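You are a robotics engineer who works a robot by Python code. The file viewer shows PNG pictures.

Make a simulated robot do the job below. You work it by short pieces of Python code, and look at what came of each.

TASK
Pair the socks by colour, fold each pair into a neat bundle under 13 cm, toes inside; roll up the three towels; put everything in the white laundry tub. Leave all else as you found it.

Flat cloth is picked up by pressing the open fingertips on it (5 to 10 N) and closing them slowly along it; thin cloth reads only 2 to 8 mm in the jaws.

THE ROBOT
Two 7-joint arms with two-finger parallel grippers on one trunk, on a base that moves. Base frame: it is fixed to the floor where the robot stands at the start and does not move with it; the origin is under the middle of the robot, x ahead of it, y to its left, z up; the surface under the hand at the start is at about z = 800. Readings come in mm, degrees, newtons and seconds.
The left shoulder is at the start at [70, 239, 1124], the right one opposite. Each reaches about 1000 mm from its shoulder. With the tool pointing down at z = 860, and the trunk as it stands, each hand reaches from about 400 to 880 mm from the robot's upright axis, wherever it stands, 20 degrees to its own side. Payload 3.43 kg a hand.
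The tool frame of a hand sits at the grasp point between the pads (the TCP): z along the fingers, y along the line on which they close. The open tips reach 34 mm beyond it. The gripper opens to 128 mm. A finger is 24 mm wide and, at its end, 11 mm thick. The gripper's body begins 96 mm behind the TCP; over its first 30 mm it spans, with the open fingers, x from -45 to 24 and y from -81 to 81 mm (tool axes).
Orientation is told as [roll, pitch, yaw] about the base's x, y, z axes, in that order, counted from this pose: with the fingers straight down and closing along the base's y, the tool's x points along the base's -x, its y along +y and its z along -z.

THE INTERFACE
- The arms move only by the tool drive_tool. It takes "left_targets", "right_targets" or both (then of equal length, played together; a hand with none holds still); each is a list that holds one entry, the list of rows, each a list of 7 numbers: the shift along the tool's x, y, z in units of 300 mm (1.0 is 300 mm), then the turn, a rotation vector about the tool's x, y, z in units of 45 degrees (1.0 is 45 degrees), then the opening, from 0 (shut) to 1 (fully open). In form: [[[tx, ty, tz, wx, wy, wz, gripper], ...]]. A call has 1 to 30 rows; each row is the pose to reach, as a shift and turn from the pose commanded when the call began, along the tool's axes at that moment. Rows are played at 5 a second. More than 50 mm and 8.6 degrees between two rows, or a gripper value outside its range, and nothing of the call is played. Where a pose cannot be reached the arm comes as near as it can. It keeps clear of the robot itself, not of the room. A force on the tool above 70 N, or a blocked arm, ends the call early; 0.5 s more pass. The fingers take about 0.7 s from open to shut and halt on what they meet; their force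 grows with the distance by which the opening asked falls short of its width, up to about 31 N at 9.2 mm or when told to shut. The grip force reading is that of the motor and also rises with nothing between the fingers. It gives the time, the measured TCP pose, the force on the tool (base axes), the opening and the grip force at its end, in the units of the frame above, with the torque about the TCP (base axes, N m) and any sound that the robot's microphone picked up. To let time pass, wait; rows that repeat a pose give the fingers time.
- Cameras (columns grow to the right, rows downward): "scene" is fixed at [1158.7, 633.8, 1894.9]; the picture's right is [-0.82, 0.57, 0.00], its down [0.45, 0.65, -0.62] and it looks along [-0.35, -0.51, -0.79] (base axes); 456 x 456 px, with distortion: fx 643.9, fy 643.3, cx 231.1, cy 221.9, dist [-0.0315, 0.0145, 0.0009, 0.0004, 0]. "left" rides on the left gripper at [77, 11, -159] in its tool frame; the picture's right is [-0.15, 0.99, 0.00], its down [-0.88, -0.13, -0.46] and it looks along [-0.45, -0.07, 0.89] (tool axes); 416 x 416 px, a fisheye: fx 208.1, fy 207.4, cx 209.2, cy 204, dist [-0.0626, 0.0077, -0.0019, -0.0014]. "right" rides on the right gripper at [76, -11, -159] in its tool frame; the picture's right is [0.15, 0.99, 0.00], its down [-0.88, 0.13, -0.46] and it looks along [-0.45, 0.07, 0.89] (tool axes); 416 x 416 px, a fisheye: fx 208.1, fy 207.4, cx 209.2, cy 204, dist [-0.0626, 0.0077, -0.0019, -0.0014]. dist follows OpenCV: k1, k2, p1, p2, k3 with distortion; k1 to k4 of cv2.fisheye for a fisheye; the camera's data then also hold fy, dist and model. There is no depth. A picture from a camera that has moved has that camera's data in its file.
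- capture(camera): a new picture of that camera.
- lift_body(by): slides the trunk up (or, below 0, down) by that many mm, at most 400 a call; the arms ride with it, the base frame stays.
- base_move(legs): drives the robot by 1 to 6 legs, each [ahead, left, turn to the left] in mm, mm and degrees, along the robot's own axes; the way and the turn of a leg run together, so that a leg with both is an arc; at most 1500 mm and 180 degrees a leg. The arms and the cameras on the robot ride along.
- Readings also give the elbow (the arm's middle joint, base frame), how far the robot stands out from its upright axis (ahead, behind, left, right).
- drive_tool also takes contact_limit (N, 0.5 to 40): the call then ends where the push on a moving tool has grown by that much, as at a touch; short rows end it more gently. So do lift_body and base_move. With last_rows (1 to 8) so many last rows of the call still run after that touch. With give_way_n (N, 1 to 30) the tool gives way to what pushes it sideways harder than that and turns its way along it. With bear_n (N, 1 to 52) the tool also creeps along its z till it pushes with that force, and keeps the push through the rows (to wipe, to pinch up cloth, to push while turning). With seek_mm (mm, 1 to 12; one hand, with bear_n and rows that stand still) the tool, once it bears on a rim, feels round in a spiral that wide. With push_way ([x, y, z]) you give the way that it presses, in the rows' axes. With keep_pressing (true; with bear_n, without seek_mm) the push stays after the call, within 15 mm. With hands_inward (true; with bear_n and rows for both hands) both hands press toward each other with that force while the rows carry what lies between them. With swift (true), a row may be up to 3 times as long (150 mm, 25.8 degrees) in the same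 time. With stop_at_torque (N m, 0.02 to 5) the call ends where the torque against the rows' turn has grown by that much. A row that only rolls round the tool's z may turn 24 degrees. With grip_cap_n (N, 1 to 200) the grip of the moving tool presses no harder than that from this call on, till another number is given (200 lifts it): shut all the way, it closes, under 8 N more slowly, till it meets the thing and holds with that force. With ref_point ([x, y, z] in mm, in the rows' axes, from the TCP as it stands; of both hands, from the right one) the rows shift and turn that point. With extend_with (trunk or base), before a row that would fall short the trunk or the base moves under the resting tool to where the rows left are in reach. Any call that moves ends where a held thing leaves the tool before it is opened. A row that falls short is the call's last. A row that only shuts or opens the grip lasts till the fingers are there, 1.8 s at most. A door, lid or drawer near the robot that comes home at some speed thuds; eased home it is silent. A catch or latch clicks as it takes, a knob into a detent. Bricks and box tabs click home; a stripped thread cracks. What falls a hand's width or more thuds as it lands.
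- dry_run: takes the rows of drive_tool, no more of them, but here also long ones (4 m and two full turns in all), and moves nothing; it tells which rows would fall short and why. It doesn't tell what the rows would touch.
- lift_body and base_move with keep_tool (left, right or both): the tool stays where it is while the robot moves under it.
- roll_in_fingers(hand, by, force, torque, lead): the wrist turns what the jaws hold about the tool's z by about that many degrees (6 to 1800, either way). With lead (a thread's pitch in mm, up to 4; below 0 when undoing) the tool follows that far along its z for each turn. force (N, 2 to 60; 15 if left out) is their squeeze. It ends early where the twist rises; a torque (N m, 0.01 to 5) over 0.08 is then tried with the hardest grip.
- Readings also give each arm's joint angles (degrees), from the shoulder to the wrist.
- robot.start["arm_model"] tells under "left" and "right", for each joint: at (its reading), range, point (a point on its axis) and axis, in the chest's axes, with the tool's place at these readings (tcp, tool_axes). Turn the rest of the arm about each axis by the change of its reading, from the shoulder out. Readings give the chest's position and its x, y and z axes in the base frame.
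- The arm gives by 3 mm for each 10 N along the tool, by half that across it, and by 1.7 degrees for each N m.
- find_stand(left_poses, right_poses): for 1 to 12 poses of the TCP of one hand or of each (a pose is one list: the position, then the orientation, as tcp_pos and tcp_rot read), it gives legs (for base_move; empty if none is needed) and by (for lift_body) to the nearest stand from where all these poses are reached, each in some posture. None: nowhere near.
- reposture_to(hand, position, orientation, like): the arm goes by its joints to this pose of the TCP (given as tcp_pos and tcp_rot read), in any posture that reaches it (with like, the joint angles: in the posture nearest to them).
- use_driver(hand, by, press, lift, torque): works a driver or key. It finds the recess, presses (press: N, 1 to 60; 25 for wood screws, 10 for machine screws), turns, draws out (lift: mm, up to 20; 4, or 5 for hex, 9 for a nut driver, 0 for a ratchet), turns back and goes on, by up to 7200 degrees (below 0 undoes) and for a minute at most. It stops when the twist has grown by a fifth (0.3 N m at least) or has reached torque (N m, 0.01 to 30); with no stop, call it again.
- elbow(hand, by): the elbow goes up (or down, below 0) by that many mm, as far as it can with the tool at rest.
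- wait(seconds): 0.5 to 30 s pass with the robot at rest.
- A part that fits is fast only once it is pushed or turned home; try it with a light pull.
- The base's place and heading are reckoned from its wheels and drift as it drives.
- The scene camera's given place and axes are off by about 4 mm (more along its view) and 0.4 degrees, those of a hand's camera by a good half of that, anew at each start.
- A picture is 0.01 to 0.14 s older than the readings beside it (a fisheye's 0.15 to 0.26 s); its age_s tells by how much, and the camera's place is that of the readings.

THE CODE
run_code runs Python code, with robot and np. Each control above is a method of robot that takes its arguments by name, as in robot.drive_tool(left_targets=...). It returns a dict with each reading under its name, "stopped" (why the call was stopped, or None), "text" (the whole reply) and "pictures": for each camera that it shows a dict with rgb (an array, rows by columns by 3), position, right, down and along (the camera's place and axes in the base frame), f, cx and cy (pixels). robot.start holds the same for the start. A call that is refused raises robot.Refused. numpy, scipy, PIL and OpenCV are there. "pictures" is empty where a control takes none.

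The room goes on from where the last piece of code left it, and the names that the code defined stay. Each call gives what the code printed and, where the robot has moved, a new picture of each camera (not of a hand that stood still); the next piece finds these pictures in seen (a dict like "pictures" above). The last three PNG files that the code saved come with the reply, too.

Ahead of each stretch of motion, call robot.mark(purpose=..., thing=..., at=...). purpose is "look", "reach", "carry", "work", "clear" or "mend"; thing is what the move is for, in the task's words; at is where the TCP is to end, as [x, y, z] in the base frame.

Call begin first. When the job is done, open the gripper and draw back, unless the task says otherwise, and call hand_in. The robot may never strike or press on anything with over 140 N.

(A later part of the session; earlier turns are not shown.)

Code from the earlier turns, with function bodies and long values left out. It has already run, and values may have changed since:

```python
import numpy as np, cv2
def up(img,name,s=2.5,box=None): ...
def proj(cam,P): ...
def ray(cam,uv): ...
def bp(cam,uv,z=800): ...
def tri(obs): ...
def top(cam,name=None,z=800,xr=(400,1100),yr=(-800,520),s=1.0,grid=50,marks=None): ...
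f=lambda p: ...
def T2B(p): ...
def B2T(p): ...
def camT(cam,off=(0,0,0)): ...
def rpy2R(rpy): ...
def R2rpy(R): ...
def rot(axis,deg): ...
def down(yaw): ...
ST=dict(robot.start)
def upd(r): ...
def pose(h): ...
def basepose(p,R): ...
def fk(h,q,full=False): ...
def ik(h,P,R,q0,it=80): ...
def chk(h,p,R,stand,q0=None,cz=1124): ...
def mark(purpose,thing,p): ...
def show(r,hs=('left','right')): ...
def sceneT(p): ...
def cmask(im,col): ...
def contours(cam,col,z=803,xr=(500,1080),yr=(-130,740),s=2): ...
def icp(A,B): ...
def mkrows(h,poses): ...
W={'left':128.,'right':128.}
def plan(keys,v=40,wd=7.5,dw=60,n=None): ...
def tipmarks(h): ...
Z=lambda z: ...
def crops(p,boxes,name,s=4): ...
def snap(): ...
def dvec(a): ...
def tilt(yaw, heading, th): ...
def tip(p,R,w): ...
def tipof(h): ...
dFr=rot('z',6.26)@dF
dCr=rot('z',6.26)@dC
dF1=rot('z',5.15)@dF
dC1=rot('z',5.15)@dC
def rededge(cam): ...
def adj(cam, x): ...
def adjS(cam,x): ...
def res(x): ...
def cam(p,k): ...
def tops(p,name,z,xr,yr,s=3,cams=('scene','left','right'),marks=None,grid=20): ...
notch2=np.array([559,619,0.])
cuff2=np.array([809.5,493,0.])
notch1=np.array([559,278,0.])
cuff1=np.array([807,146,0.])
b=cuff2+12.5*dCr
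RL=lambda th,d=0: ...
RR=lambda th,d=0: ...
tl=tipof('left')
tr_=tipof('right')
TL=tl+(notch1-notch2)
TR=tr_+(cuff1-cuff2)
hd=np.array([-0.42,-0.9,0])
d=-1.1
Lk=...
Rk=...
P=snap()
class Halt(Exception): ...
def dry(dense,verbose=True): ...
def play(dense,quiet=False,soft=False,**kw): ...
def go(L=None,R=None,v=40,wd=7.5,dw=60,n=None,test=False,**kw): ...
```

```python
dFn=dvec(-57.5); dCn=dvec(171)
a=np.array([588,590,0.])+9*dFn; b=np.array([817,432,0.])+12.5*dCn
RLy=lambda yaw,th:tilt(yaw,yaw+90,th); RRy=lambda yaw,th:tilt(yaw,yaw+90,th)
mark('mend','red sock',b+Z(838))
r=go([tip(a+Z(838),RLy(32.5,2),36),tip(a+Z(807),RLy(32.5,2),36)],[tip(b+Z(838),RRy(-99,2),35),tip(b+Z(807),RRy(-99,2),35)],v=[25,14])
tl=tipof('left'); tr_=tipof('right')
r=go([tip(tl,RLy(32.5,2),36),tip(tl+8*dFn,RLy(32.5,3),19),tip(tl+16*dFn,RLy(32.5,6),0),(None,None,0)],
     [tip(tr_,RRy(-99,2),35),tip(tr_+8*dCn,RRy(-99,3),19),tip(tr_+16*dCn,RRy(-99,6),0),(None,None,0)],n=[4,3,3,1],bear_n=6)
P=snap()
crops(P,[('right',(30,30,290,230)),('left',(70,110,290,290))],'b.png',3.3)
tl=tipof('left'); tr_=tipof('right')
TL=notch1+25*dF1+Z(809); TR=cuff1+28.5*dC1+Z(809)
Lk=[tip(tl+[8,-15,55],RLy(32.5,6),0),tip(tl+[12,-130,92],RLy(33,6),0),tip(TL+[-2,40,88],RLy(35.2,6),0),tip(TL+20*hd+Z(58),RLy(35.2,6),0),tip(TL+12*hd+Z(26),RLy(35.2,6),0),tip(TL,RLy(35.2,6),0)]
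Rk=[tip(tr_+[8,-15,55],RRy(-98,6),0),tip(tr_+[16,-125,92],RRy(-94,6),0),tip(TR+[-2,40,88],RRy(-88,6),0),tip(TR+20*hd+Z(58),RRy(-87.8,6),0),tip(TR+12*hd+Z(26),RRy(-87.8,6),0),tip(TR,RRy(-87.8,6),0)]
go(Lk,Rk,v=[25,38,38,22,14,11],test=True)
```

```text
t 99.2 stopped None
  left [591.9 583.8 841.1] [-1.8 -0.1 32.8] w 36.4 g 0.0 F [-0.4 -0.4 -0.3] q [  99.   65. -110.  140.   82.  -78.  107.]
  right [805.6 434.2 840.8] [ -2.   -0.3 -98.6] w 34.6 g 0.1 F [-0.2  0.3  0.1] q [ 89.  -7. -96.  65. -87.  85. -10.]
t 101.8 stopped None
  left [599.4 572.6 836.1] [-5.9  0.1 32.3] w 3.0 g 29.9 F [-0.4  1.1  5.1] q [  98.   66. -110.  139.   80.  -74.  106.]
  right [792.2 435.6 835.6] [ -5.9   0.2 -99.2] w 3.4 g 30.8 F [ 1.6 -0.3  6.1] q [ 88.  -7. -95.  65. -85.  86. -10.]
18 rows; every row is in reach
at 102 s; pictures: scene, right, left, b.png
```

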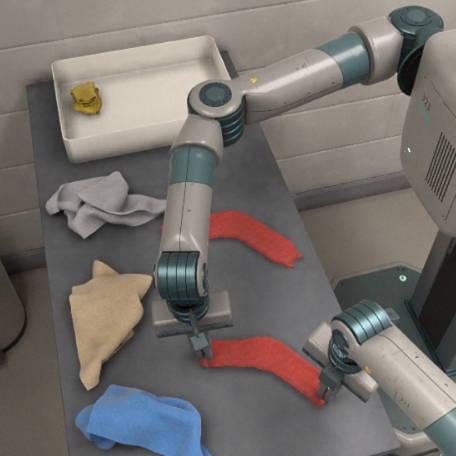

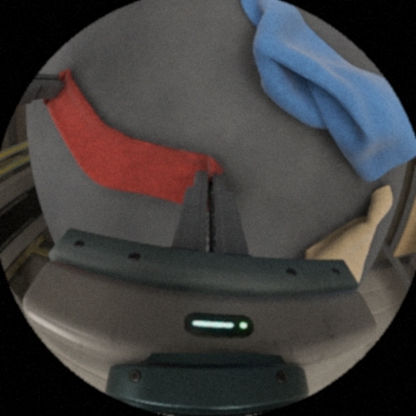

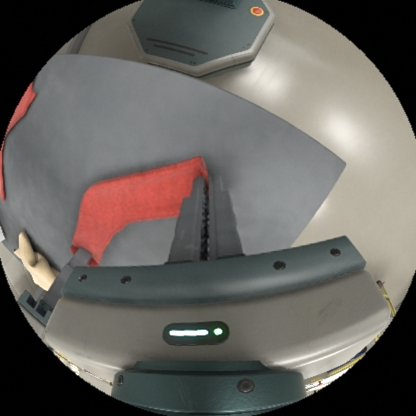

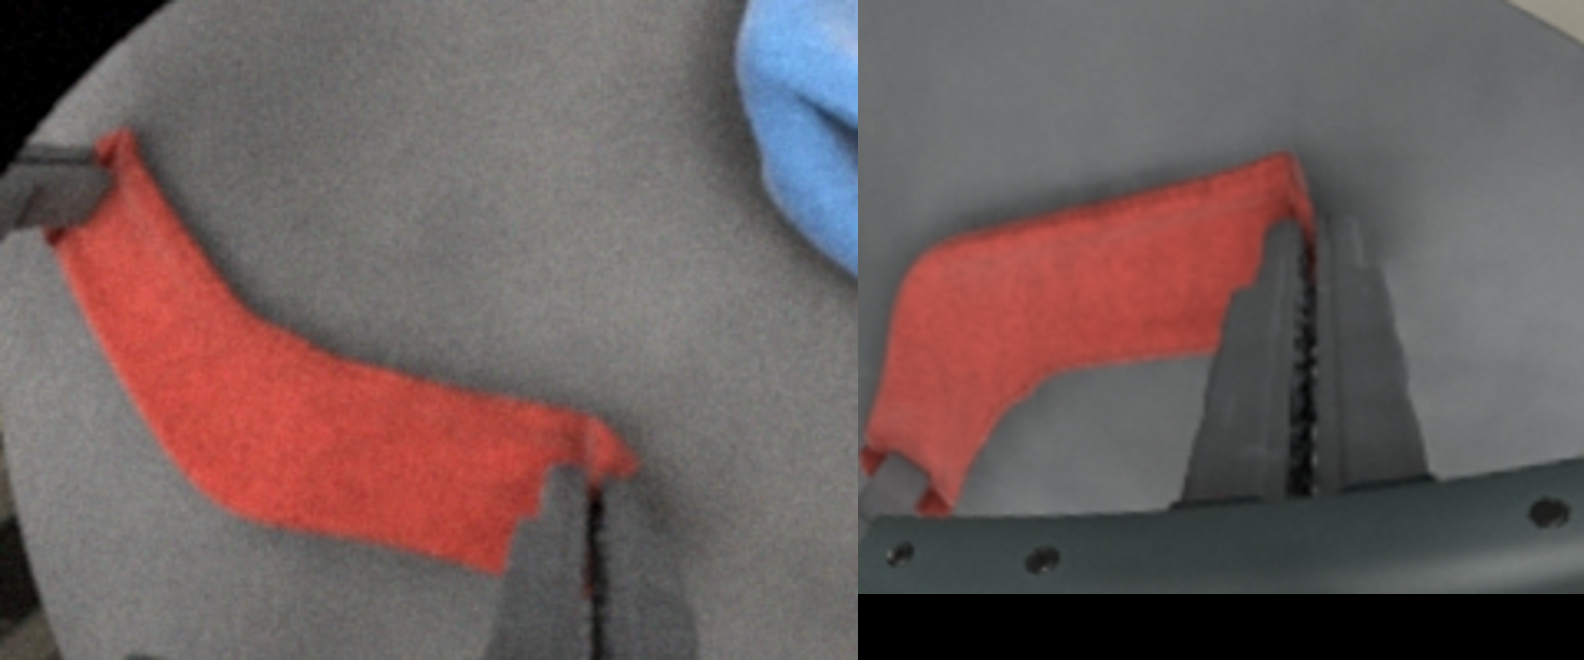

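```python
S5=dict(P)
mark('carry','red sock',TR+Z(34))
Lk[-1]=tip(TL+Z(6),RLy(35.2,6),0); Rk[-1]=tip(TR+Z(6),RRy(-87.8,6),0)
r=go(Lk,Rk,v=[25,38,38,22,14,11])
mark('clear','red sock',TR+Z(65))
r=go([tip(TL-18*dF1+Z(8),RLy(35.2,3),42),tip(TL-8*dF1+Z(28),RLy(35.2,0),56)],[tip(TR-18*dC1+Z(8),RRy(-87.8,3),42),tip(TR-18*dC1+Z(32),RRy(-87.8,0),42)],n=[3,2])
P=snap()
crops(P,[('scene',(140,180,330,290))],'a.png',6)
crops(P,[('right',(30,30,290,230)),('left',(70,110,290,290))],'b.png',3.3)
tops(P,'c.png',806,(520,830),(90,320),3,cams=('left','right'),marks=tipmarks('left')+tipmarks('right'))
```

```text
t 106.5 stopped None
  left [571.4 260.4 847.6] [-6.  -0.2 34.9] w 3.0 g 29.5 F [-0.2 -0.5  0.3] q [  98.   13. -105.  131.   81.  -73.  155.]
  right [781.3 145.8 846.5] [ -6.1   0.  -88. ] w 3.4 g 30.7 F [ 0.2  0.6 -0.5] q [ 88.  30. -93.  97. -87.  89. -26.]
t 108.2 stopped None
  left [568.5 264.6 870.1] [ 0.1  0.3 35.4] w 56.0 g 0.0 F [-0.  -0.5 -0.2] q [ 100.   12. -103.  128.   91.  -75.  151.]
  right [797.2 145.6 874.9] [  0.    0.1 -87.6] w 42.4 g 0.1 F [-0.5  0.5 -0.1] q [ 91.  31. -93.  99. -90.  87. -25.]
at 108 s; pictures: scene, right, left, a.png, b.png, c.png
```

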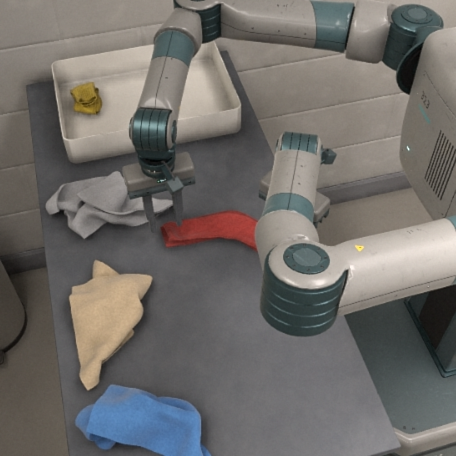

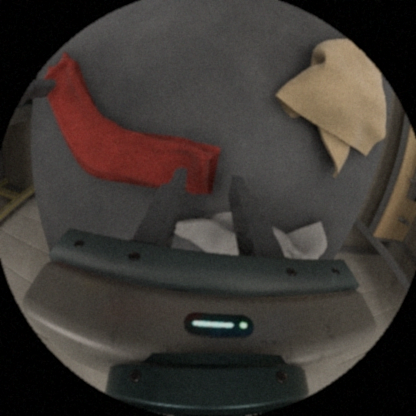

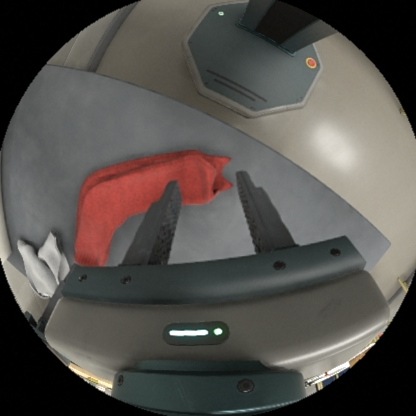

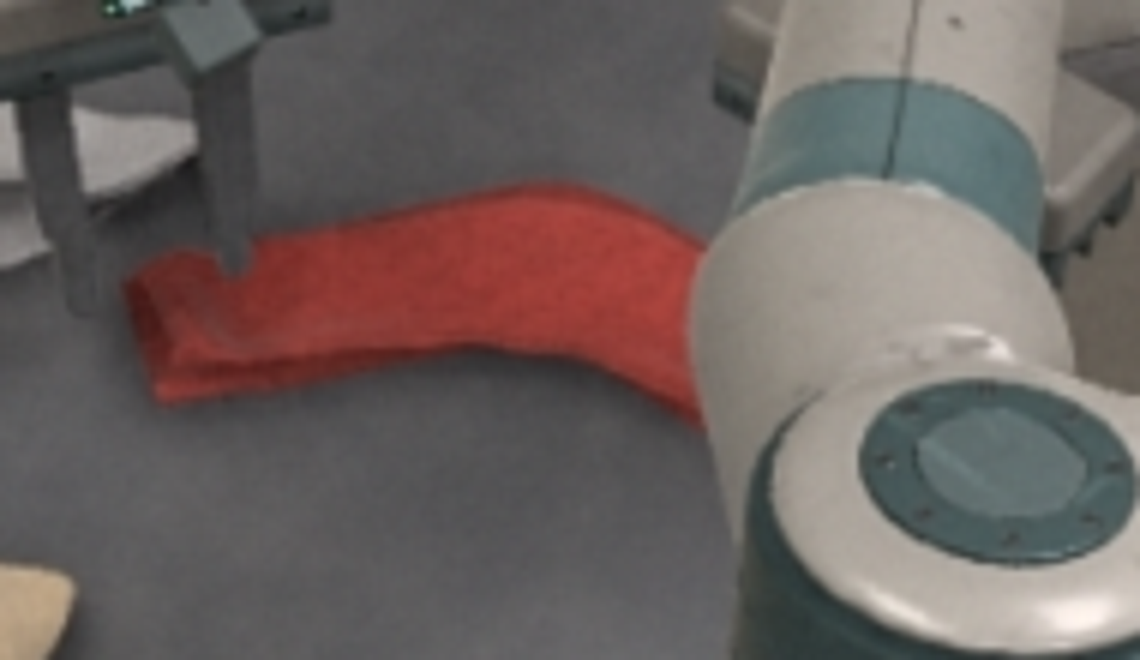

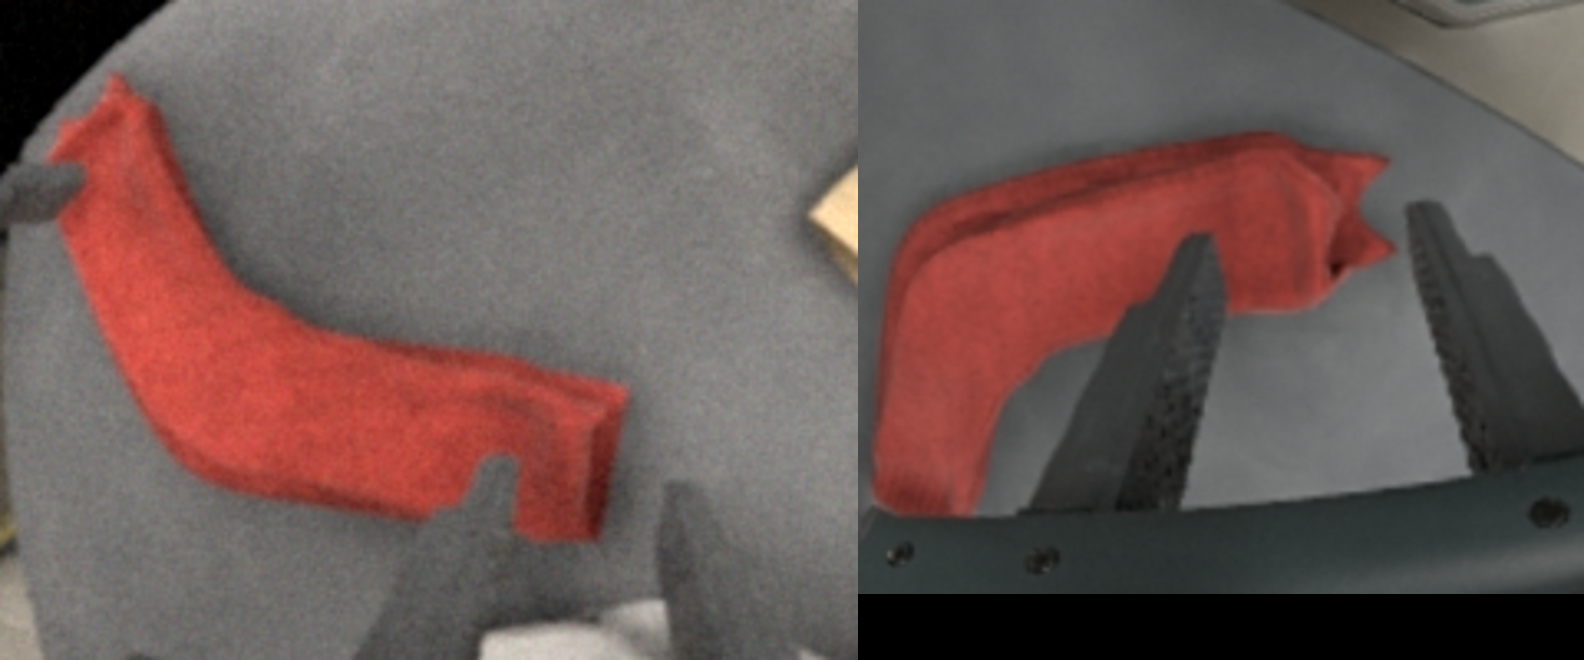

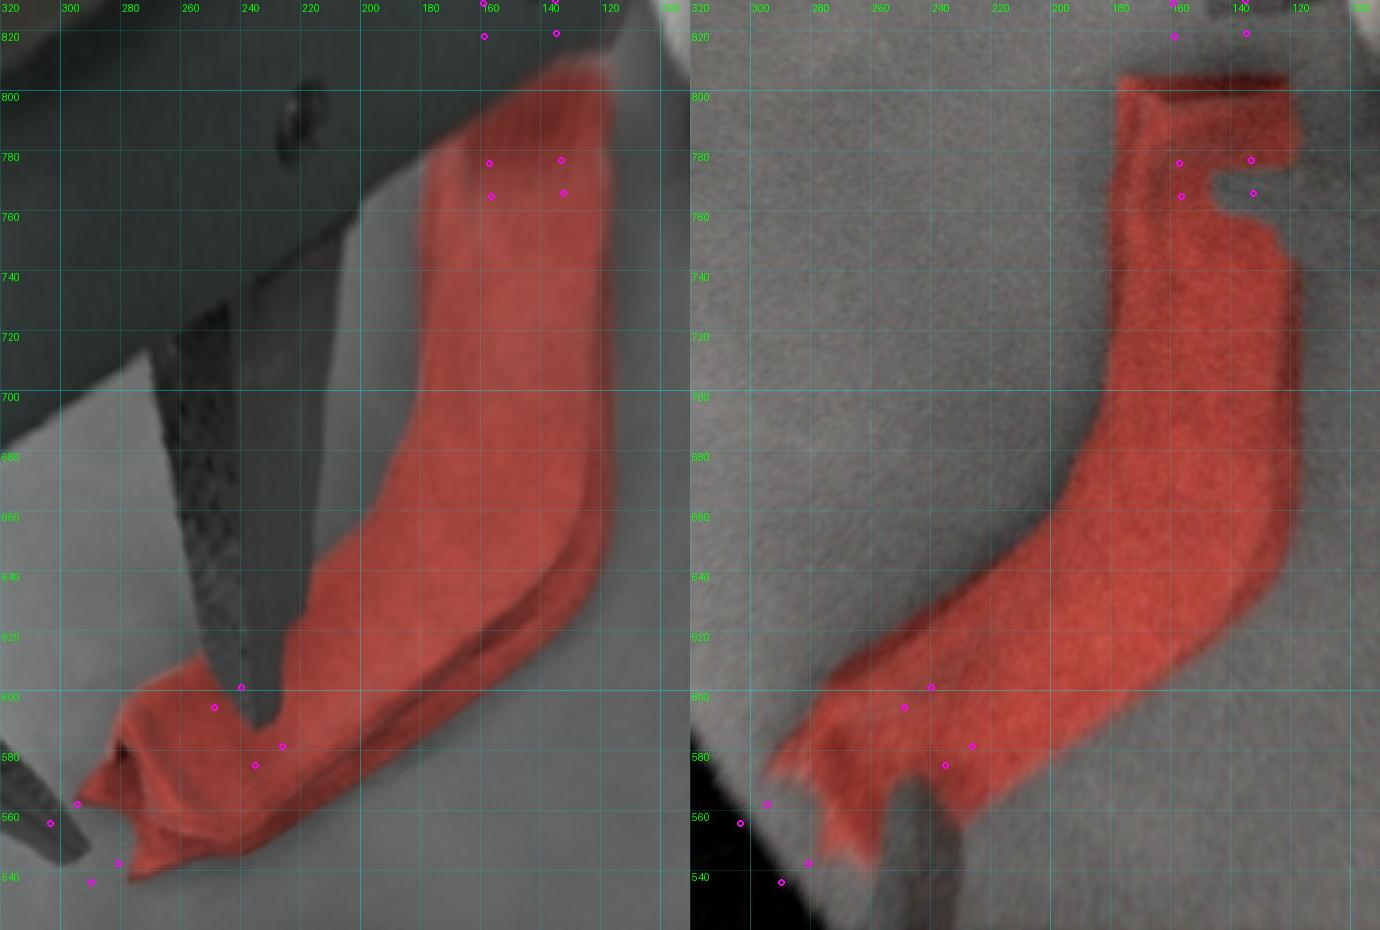

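```python
S6=dict(P)
a=notch1+37.5*dF1
mark('work','red socks',a+25*dF1+Z(838))
r=go([tip(a+Z(830),RLy(35.2,1.5),57),tip(a+Z(809),RLy(35.2,1.5),57)],n=[2,2],quiet=True)
tl=tipof('left')
r=go([tip(tl,RLy(35.2,1.5),57),tip(tl+25*dF1,RLy(35.2,1),0),(None,None,0)],n=[4,8,1],bear_n=8)
P=snap()
crops(P,[('right',(30,30,290,230)),('left',(70,110,290,290))],'b.png',3.3)
t0=tipof('left'); pr,_=pose('right'); print(t0)
Lk=[tip(t0+[1,-2,14],tilt(36,-54,0),0),
    tip(t0+[7,-9,38],tilt(41,-50,4),0),
    tip((624,201,861),tilt(52,-38,18),0),
    tip((656,176,854),tilt(65,-25,35),0),
    tip((679,166,826),tilt(71,-19,45),0)]
Rk=[(pr+[5,-12,40],None,42),(pr+[40,-130,85],None,42),(pr+[65,-230,100],None,42),(pr+[78,-290,100],None,42),(pr+[80,-300,100],None,42)]
q=None
for k in Lk: q=chk('left',np.round(k[0]),k[1],(182,279),q)
q=None
for k in Rk: q=chk('right',np.round(k[0]),down(-88),(182,279),q)
go(Lk,Rk,v=42,wd=6,n=[1.5,0,0,0,3],test=True)
```

```text
t 112.7 stopped None
  left [594.5 227.8 838.2] [-1.1 -0.2 35.3] w 7.0 g 26.9 F [-1.6  1.2  7.3] q [  97.    8. -105.  120.   87.  -74.  148.]
[594.96131414 227.33528368 804.20647289]
left [596. 225. 852.] [  97.    7. -104.  119.   91.  -75.  146.] 0.0 0.0 elbow [ 678.  541. 1175.]
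left [603. 217. 876.] [ 100.    5. -103.  114.   98.  -78.  147.] 0.1 0.0 elbow [ 676.  527. 1193.]
left [632. 195. 893.] [ 101.   -1. -104.   94.  115.  -86.  142.] 0.0 0.0 elbow [ 673.  478. 1197.]
left [674. 168. 882.] [  95.  -10. -108.   65.  129. -100.  136.] 0.1 0.0 elbow [ 667.  413. 1154.]
left [702. 158. 850.] [  89.  -19. -117.   39.  137. -110.  127.] 0.6 0.1 elbow [ 648.  353. 1105.]
right [802. 134. 915.] [ 95.  32. -93.  97. -86.  89. -27.] 0.0 0.0 elbow [ 632. -158. 1156.]
right [837.  16. 960.] [100.  41. -95.  90. -82.  92. -43.] 0.0 0.0 elbow [ 592. -217. 1182.]
right [862. -84. 975.] [102.  46. -97.  81. -82.  93. -58.] 0.1 0.0 elbow [ 566. -246. 1188.]
right [ 875. -144.  975.] [102.  48. -99.  73. -82.  93. -67.] 0.0 0.0 elbow [ 557. -256. 1188.]
right [ 877. -154.  975.] [103.  48. -99.  72. -82.  93. -69.] 0.1 0.0 elbow [ 556. -257. 1189.]
15 rows; every row is in reach
at 113 s; pictures: scene, left, b.png
```

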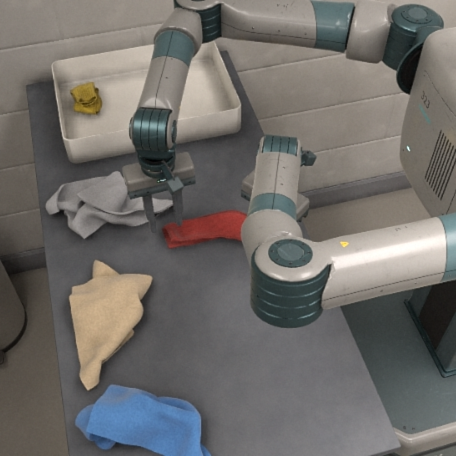

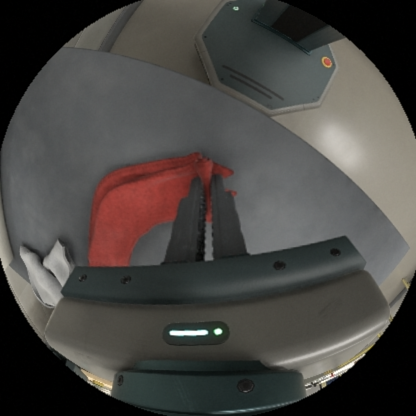

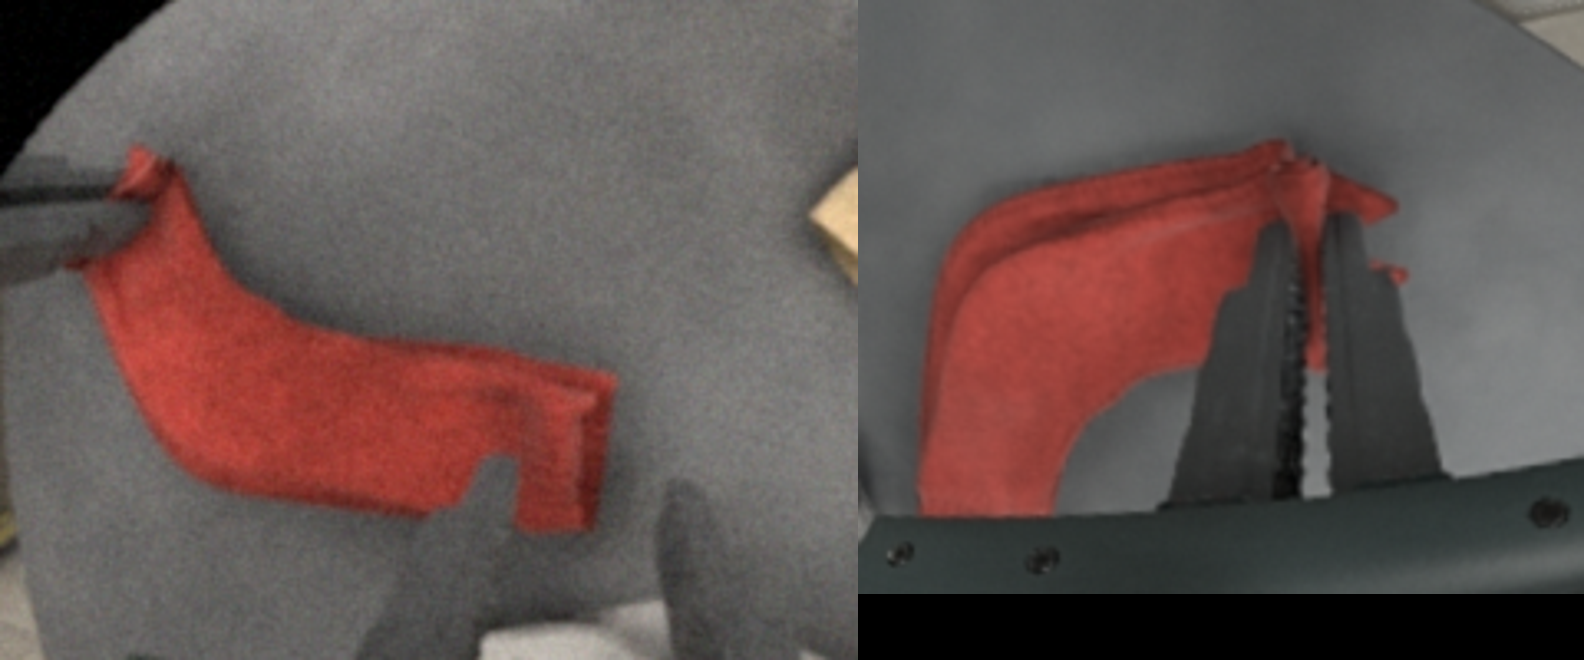

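```python
Lk[-1]=tip((679,166,826),tilt(71,-19,42),0)
mark('work','red socks',Lk[-1][0])
r=go(Lk,Rk,v=42,wd=6,n=[1.5,0,0,0,3])
pl,Rl=pose('left'); yl=Rl[:,1]; pr,_=pose('right')
mark('clear','red socks',(760,470,945))
r=go([(pl+12*yl+Z(2),None,30),(pl+14*yl-38*Rl[:,2]+Z(7),tilt(71,-19,39),34)],n=[3,3],quiet=True)
pl,Rl=pose('left')
mark('reach','red socks',(790,146,880))
Lk=[(pl+[0,30,45],tilt(60,-19,26),40),((735,330,945),tilt(40,-19,8),46),((755,440,945),down(22),50),((760,470,945),down(18),50)]
Rk=[(pr+[0,2,0],None,42),((850,-60,965),None,42),((800,110,925),None,42),((790,146,880),None,42)]
r=go(Lk,Rk)
P=snap()
crops(P,[('scene',(140,180,330,290))],'a.png',6)
crops(P,[('right',(30,30,290,230)),('left',(0,80,220,280))],'b.png',3.3)
tops(P,'c.png',810,(580,850),(70,250),3,marks=tipmarks('right'))
```

```text
t 116.3 stopped None
  left [700.9 157.2 848.6] [42.1  0.1 70.7] w 6.8 g 25.6 F [ 2.5 -0.5 -0.9] q [  87.  -14. -104.   48.  126. -109.  134.]
  right [ 877.  -154.5  974.9] [  0.    0.2 -87.6] w 42.4 g 0.0 F [0.2 0.2 0.2] q [ 99.  49. -91.  73. -86.  97. -68.]
t 122.8 stopped None
  left [760.1 470.3 944.7] [-0.4  0.  17.9] w 49.6 g 0.0 F [-0.2 -0.2 -0.4] q [101.  40. -96. 109.  98. -88.  86.]
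  right [789.5 145.6 879.7] [  0.    0.1 -87.6] w 42.4 g 0.1 F [ 0.2 -0.   0.1] q [ 91.  32. -92. 101. -90.  88. -24.]
at 123 s; pictures: scene, right, left, a.png, b.png, c.png
```

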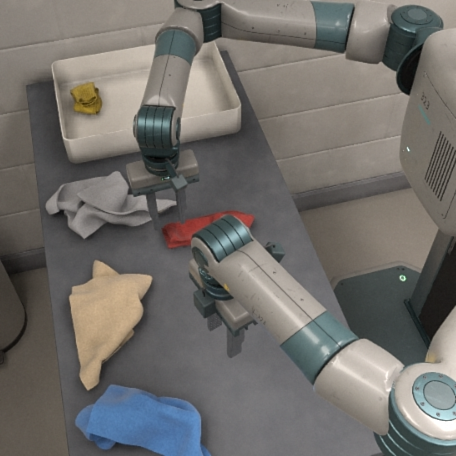

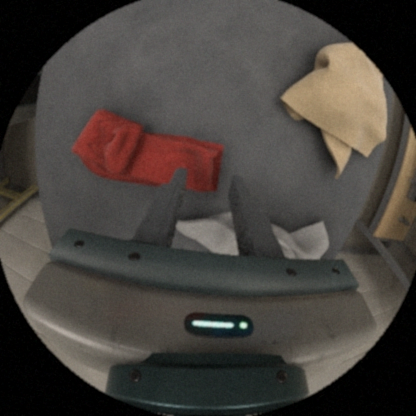

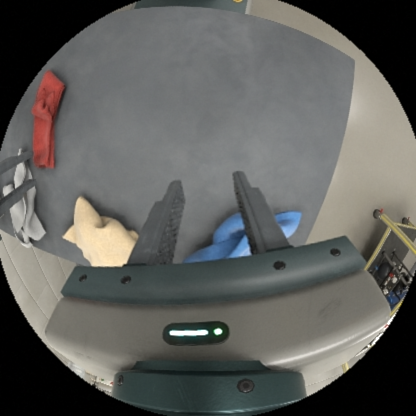

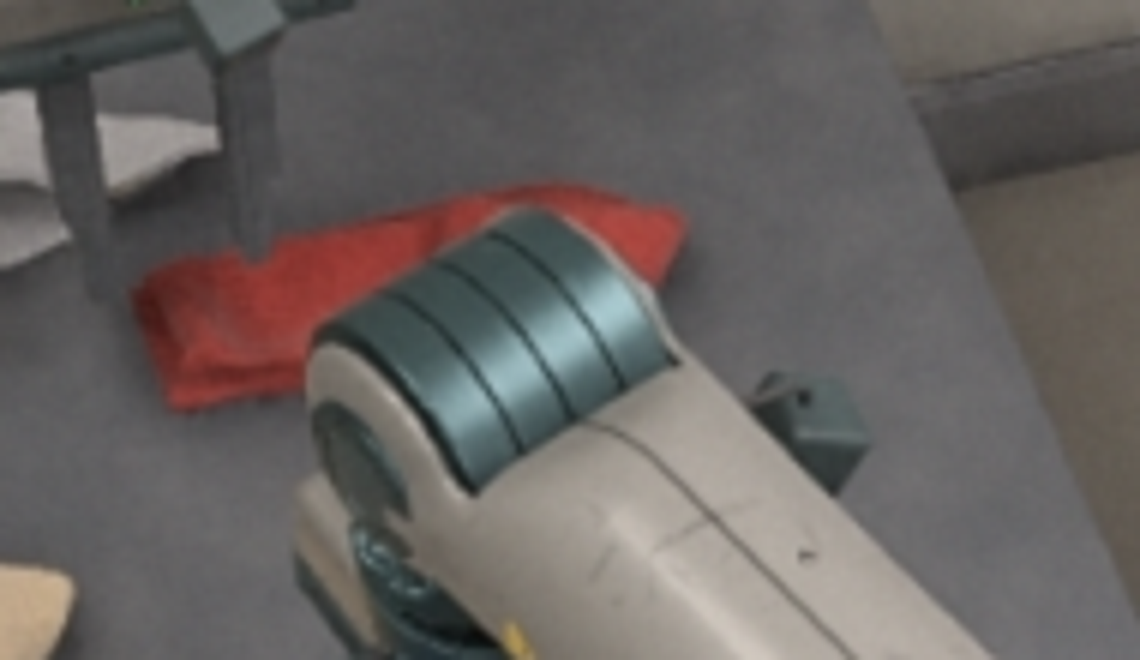

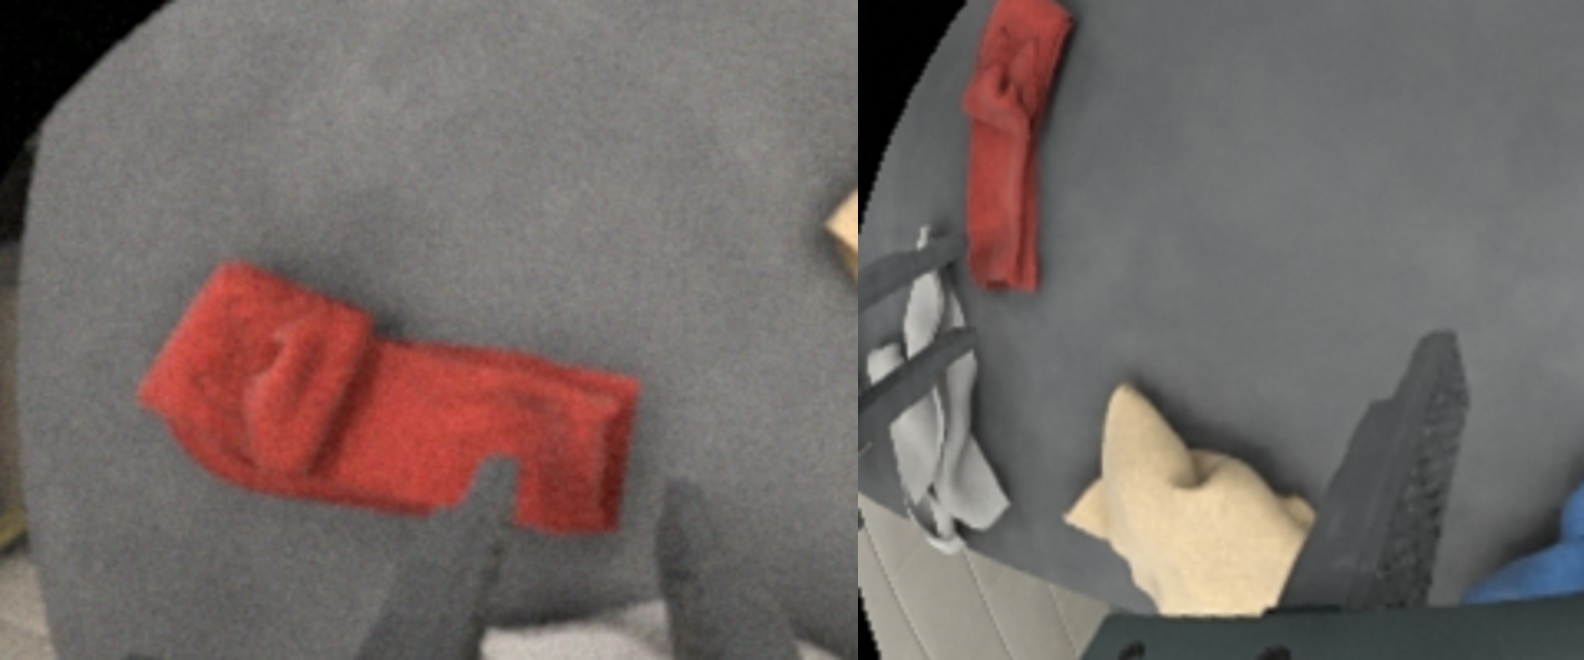

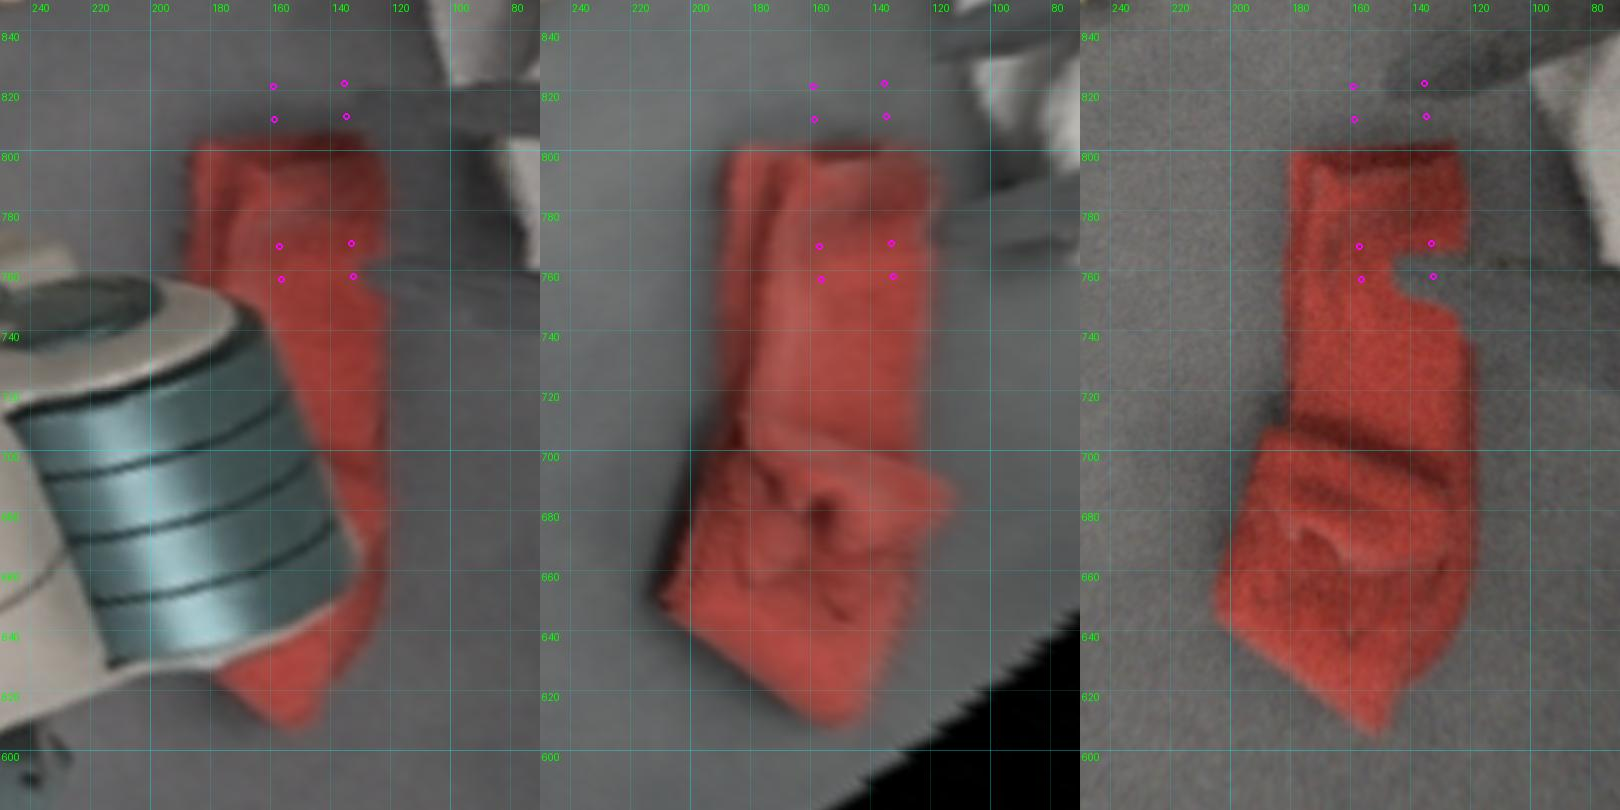

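```python
mark('reach','red socks',(777,151,836))
r=go(R=[tip((789.5,151,828),tilt(-87.5,2.5,3),37),tip((789.5,151,807),tilt(-87.5,2.5,4),37)],n=[2,2],quiet=True)
t=tipof('right')
r=go(R=[tip(t,tilt(-87.5,2.5,4),37),tip(t+[-8,0,0],tilt(-87.5,2.5,6),21),tip(t+[-15.5,0,0],tilt(-87.5,2.5,10),0),(None,None,0)],n=[4,3,4,1],bear_n=6)
P=snap()
crops(P,[('right',(30,30,290,230)),('left',(0,40,160,240))],'b.png',3.3)
t0=tipof('right'); print(t0)
Rk=[tip(t0+[-4,0,28],tilt(-88,182,-5),0),
    tip((748,152,864),tilt(-92,178,6),0),
    tip((708,155,875),tilt(-98,172,20),0),
    tip((670,162,861),tilt(-104,166,33),0),
    tip((648,169,835),tilt(-108,162,41),0)]
q=None
for k in Rk: q=chk('right',np.round(k[0]),k[1],(182,279),q)
go(R=Rk,v=20,wd=5,test=True)
```

```text
t 126.7 stopped None
  right [780.3 151.5 836.5] [ -9.6  -0.1 -87.7] w 7.2 g 7.3 F [1.1 0.7 4.1] q [ 87.  28. -93.  93. -85.  90. -28.]
[774.6230942  151.19548709 802.9761858 ]
right [774. 151. 865.] [ 89.  30. -93.  98. -86.  89. -24.] 0.0 0.0 elbow [ 638. -148. 1119.]
right [744. 152. 898.] [ 93.  34. -93. 113. -94.  87.  -8.] 0.2 0.0 elbow [ 625. -172. 1146.]
right [696. 157. 907.] [  97.   33.  -97.  131. -107.   89.   17.] 0.0 0.0 elbow [ 626. -168. 1166.]
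right [652. 166. 890.] [ 106.   21. -115.  142. -119.   90.   48.] 0.4 0.1 elbow [ 650.  -86. 1227.]
right [627. 176. 861.] [ 106.    7. -125.  143. -124.   96.   70.] 11.6 1.8 elbow [ 668.   14. 1225.]
12 rows; right hand would fall short: row 11, 12 (row 11: joint 4 at its end (1 is at the shoulder); short by 10.0 mm and 2.0 degrees; the last pose is in reach with the trunk moved by 50.0 mm; with extend_with the robot looks for a place from which the rows are in reach)
at 127 s; pictures: scene, right, b.png
```

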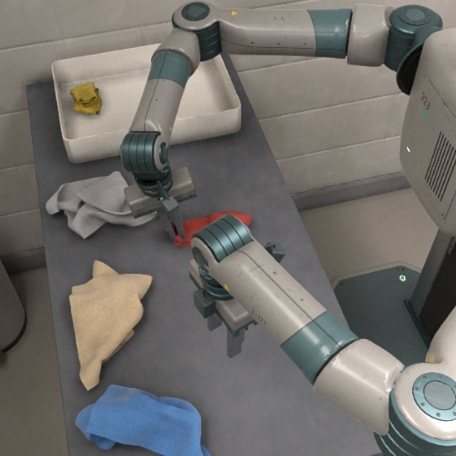

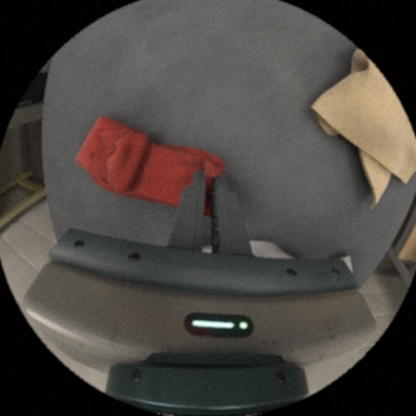

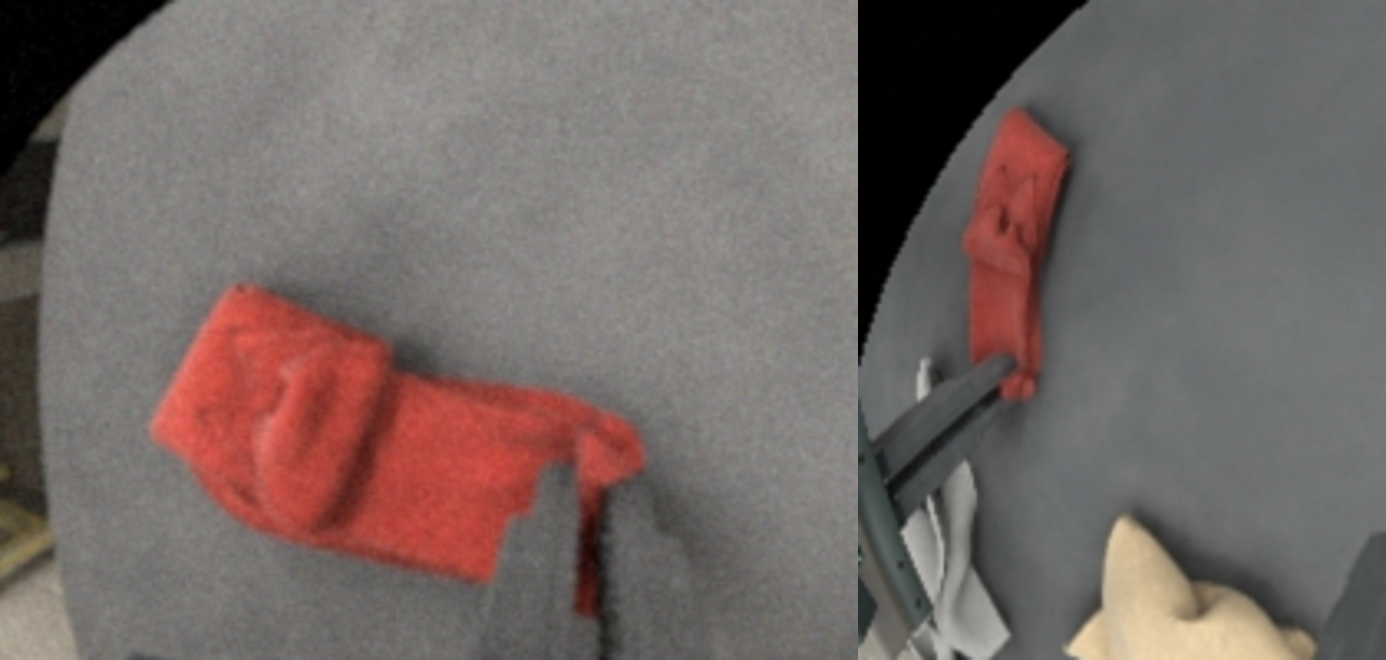

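```python
Rk=[tip(t0+[-4,0,28],tilt(-88,182,-5),0),
    tip((748,152,864),tilt(-92,175,5),0),
    tip((708,155,875),tilt(-98,165,16),0),
    tip((670,162,861),tilt(-104,155,26),0),
    tip((648,169,835),tilt(-108,150,32),0)]
Rrel=[tip((640,172,842),tilt(-108,150,31),30),tip((626,178,860),tilt(-108,150,27),34)]
q=None
for k in Rk+Rrel: q=chk('right',np.round(k[0]),k[1],(182,279),q)
go(R=Rk+Rrel,v=20,wd=5,test=True)
```

```text
right [774. 151. 865.] [ 89.  30. -93.  98. -86.  89. -24.] 0.0 0.0 elbow [ 638. -148. 1119.]
right [745. 152. 898.] [ 93.  33. -93. 112. -93.  87.  -9.] 0.1 0.0 elbow [ 626. -170. 1146.]
right [699. 157. 908.] [  97.   32.  -97.  127. -102.   89.   13.] 0.0 0.0 elbow [ 628. -162. 1170.]
right [656. 168. 892.] [ 100.   24. -106.  136. -109.   95.   37.] 0.1 0.0 elbow [ 652. -103. 1190.]
right [632. 178. 864.] [ 101.   14. -113.  138. -112.   98.   53.] 0.2 0.0 elbow [ 669.  -37. 1191.]
right [625. 181. 871.] [ 102.   14. -113.  139. -110.   96.   54.] 0.1 0.0 elbow [ 668.  -34. 1202.]
right [613. 186. 890.] [ 104.   15. -110.  140. -105.   93.   52.] 0.2 0.0 elbow [ 662.  -42. 1221.]
13 rows; every row is in reach
at 127 s; pictures: scene
```

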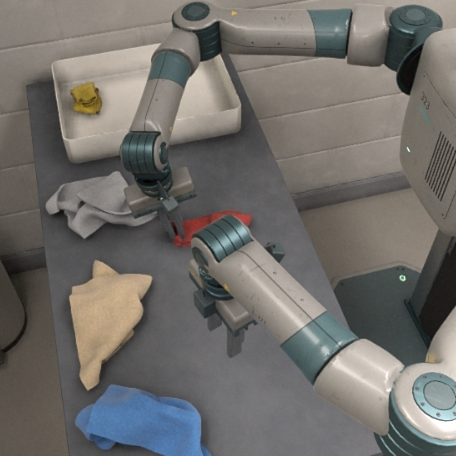

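```python
mark('work','red socks',Rk[-1][0])
r=go(R=Rk,v=20,wd=5)
P=snap()
crops(P,[('right',(140,110,270,220)),('left',(10,50,100,150))],'b.png',7)
tops(P,'c.png',815,(570,730),(90,240),3.6,marks=tipmarks('right'))
```

```text
t 129.6 stopped None
  right [632.2 177.7 862.9] [  31.    -6.3 -109.5] w 6.8 g 6.1 F [ 0.7 -0.4  0.8] q [  98.   16. -110.  139. -113.  101.   52.]
at 130 s; pictures: scene, right, b.png, c.png
```

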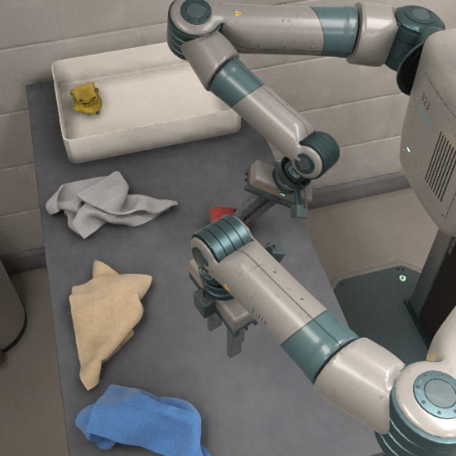

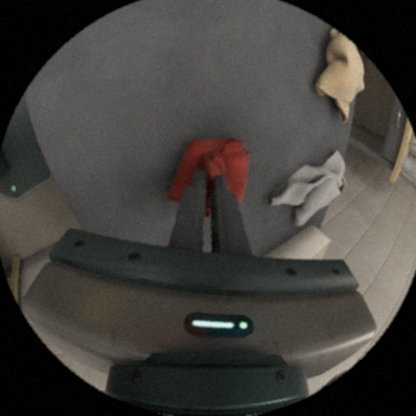

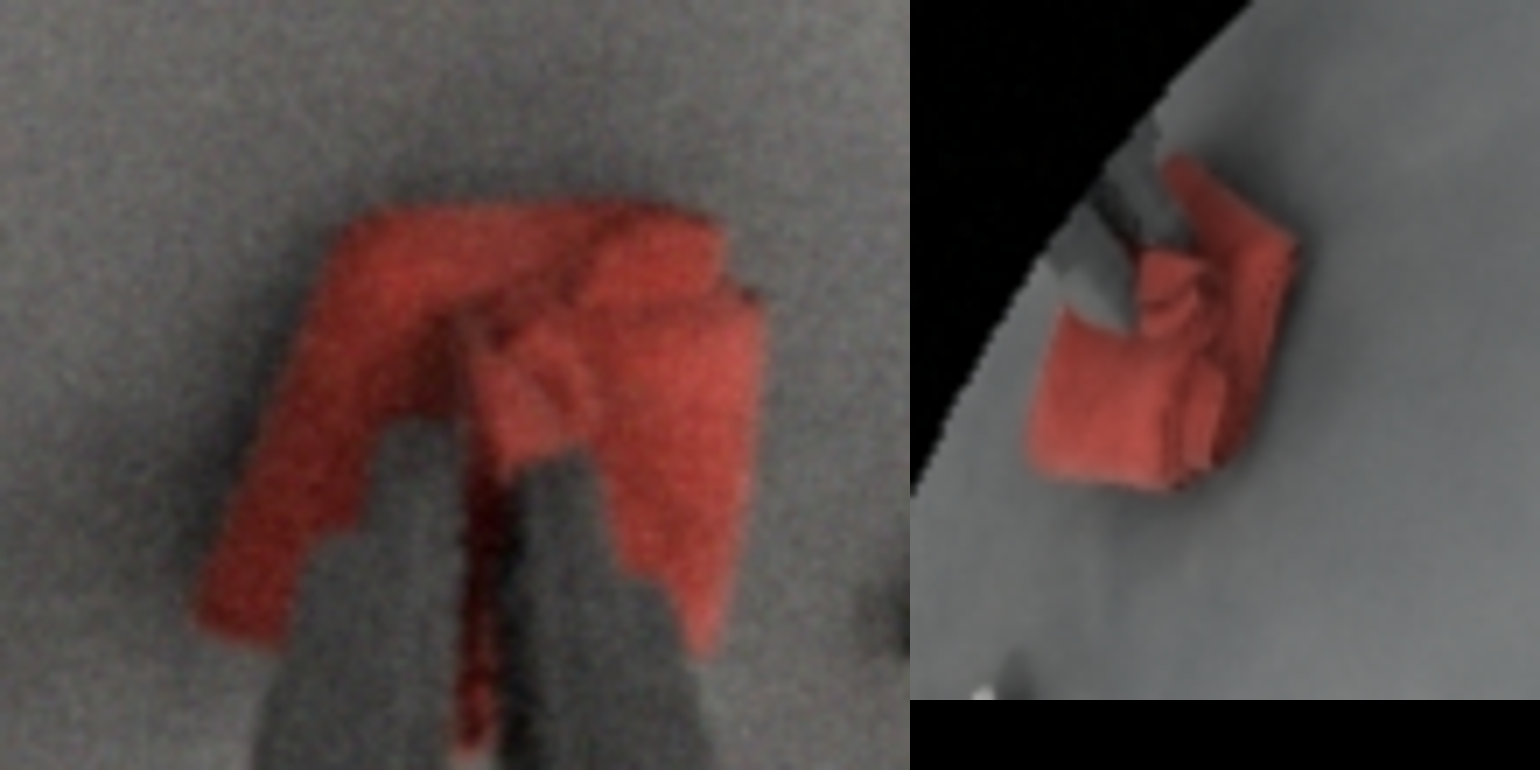

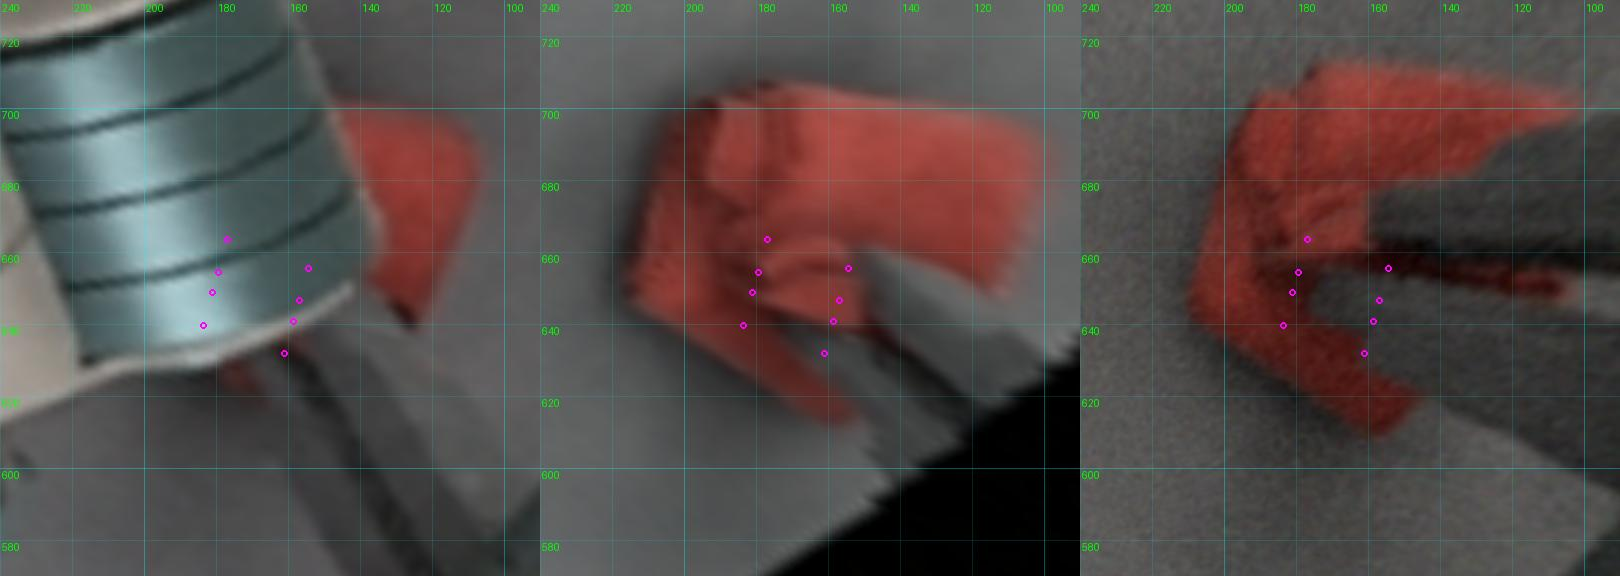

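```python
k=tip((641,178,833),tilt(-112,148,32),0)
r=go(R=[k],n=[3],quiet=True)
pr,Rr_=pose('right'); y=Rr_[:,1]; z=Rr_[:,2]
mark('clear','red socks',(655,168,905))
Rk=[(pr+8*y,None,24),(pr+8*y-22*z+Z(2),tilt(-112,148,30),30),tip((630,176,875),tilt(-100,150,17),50),((655,168,905),down(-60),104)]
r=go(R=Rk,n=[2,3,2,3],wd=8)
P=snap()
crops(P,[('right',(140,100,270,220)),('left',(10,50,100,150))],'b.png',7)
tops(P,'c.png',815,(570,730),(90,240),3.6,marks=tipmarks('right'))
```

```text
t 133.9 stopped None
  right [654.6 167.4 905. ] [  0.2   0.1 -60.1] w 103.6 g 0.0 F [-0.3  0.2  0.3] q [ 102.   33. -101.  126.  -85.   80.  -29.]
at 134 s; pictures: scene, right, b.png, c.png
```

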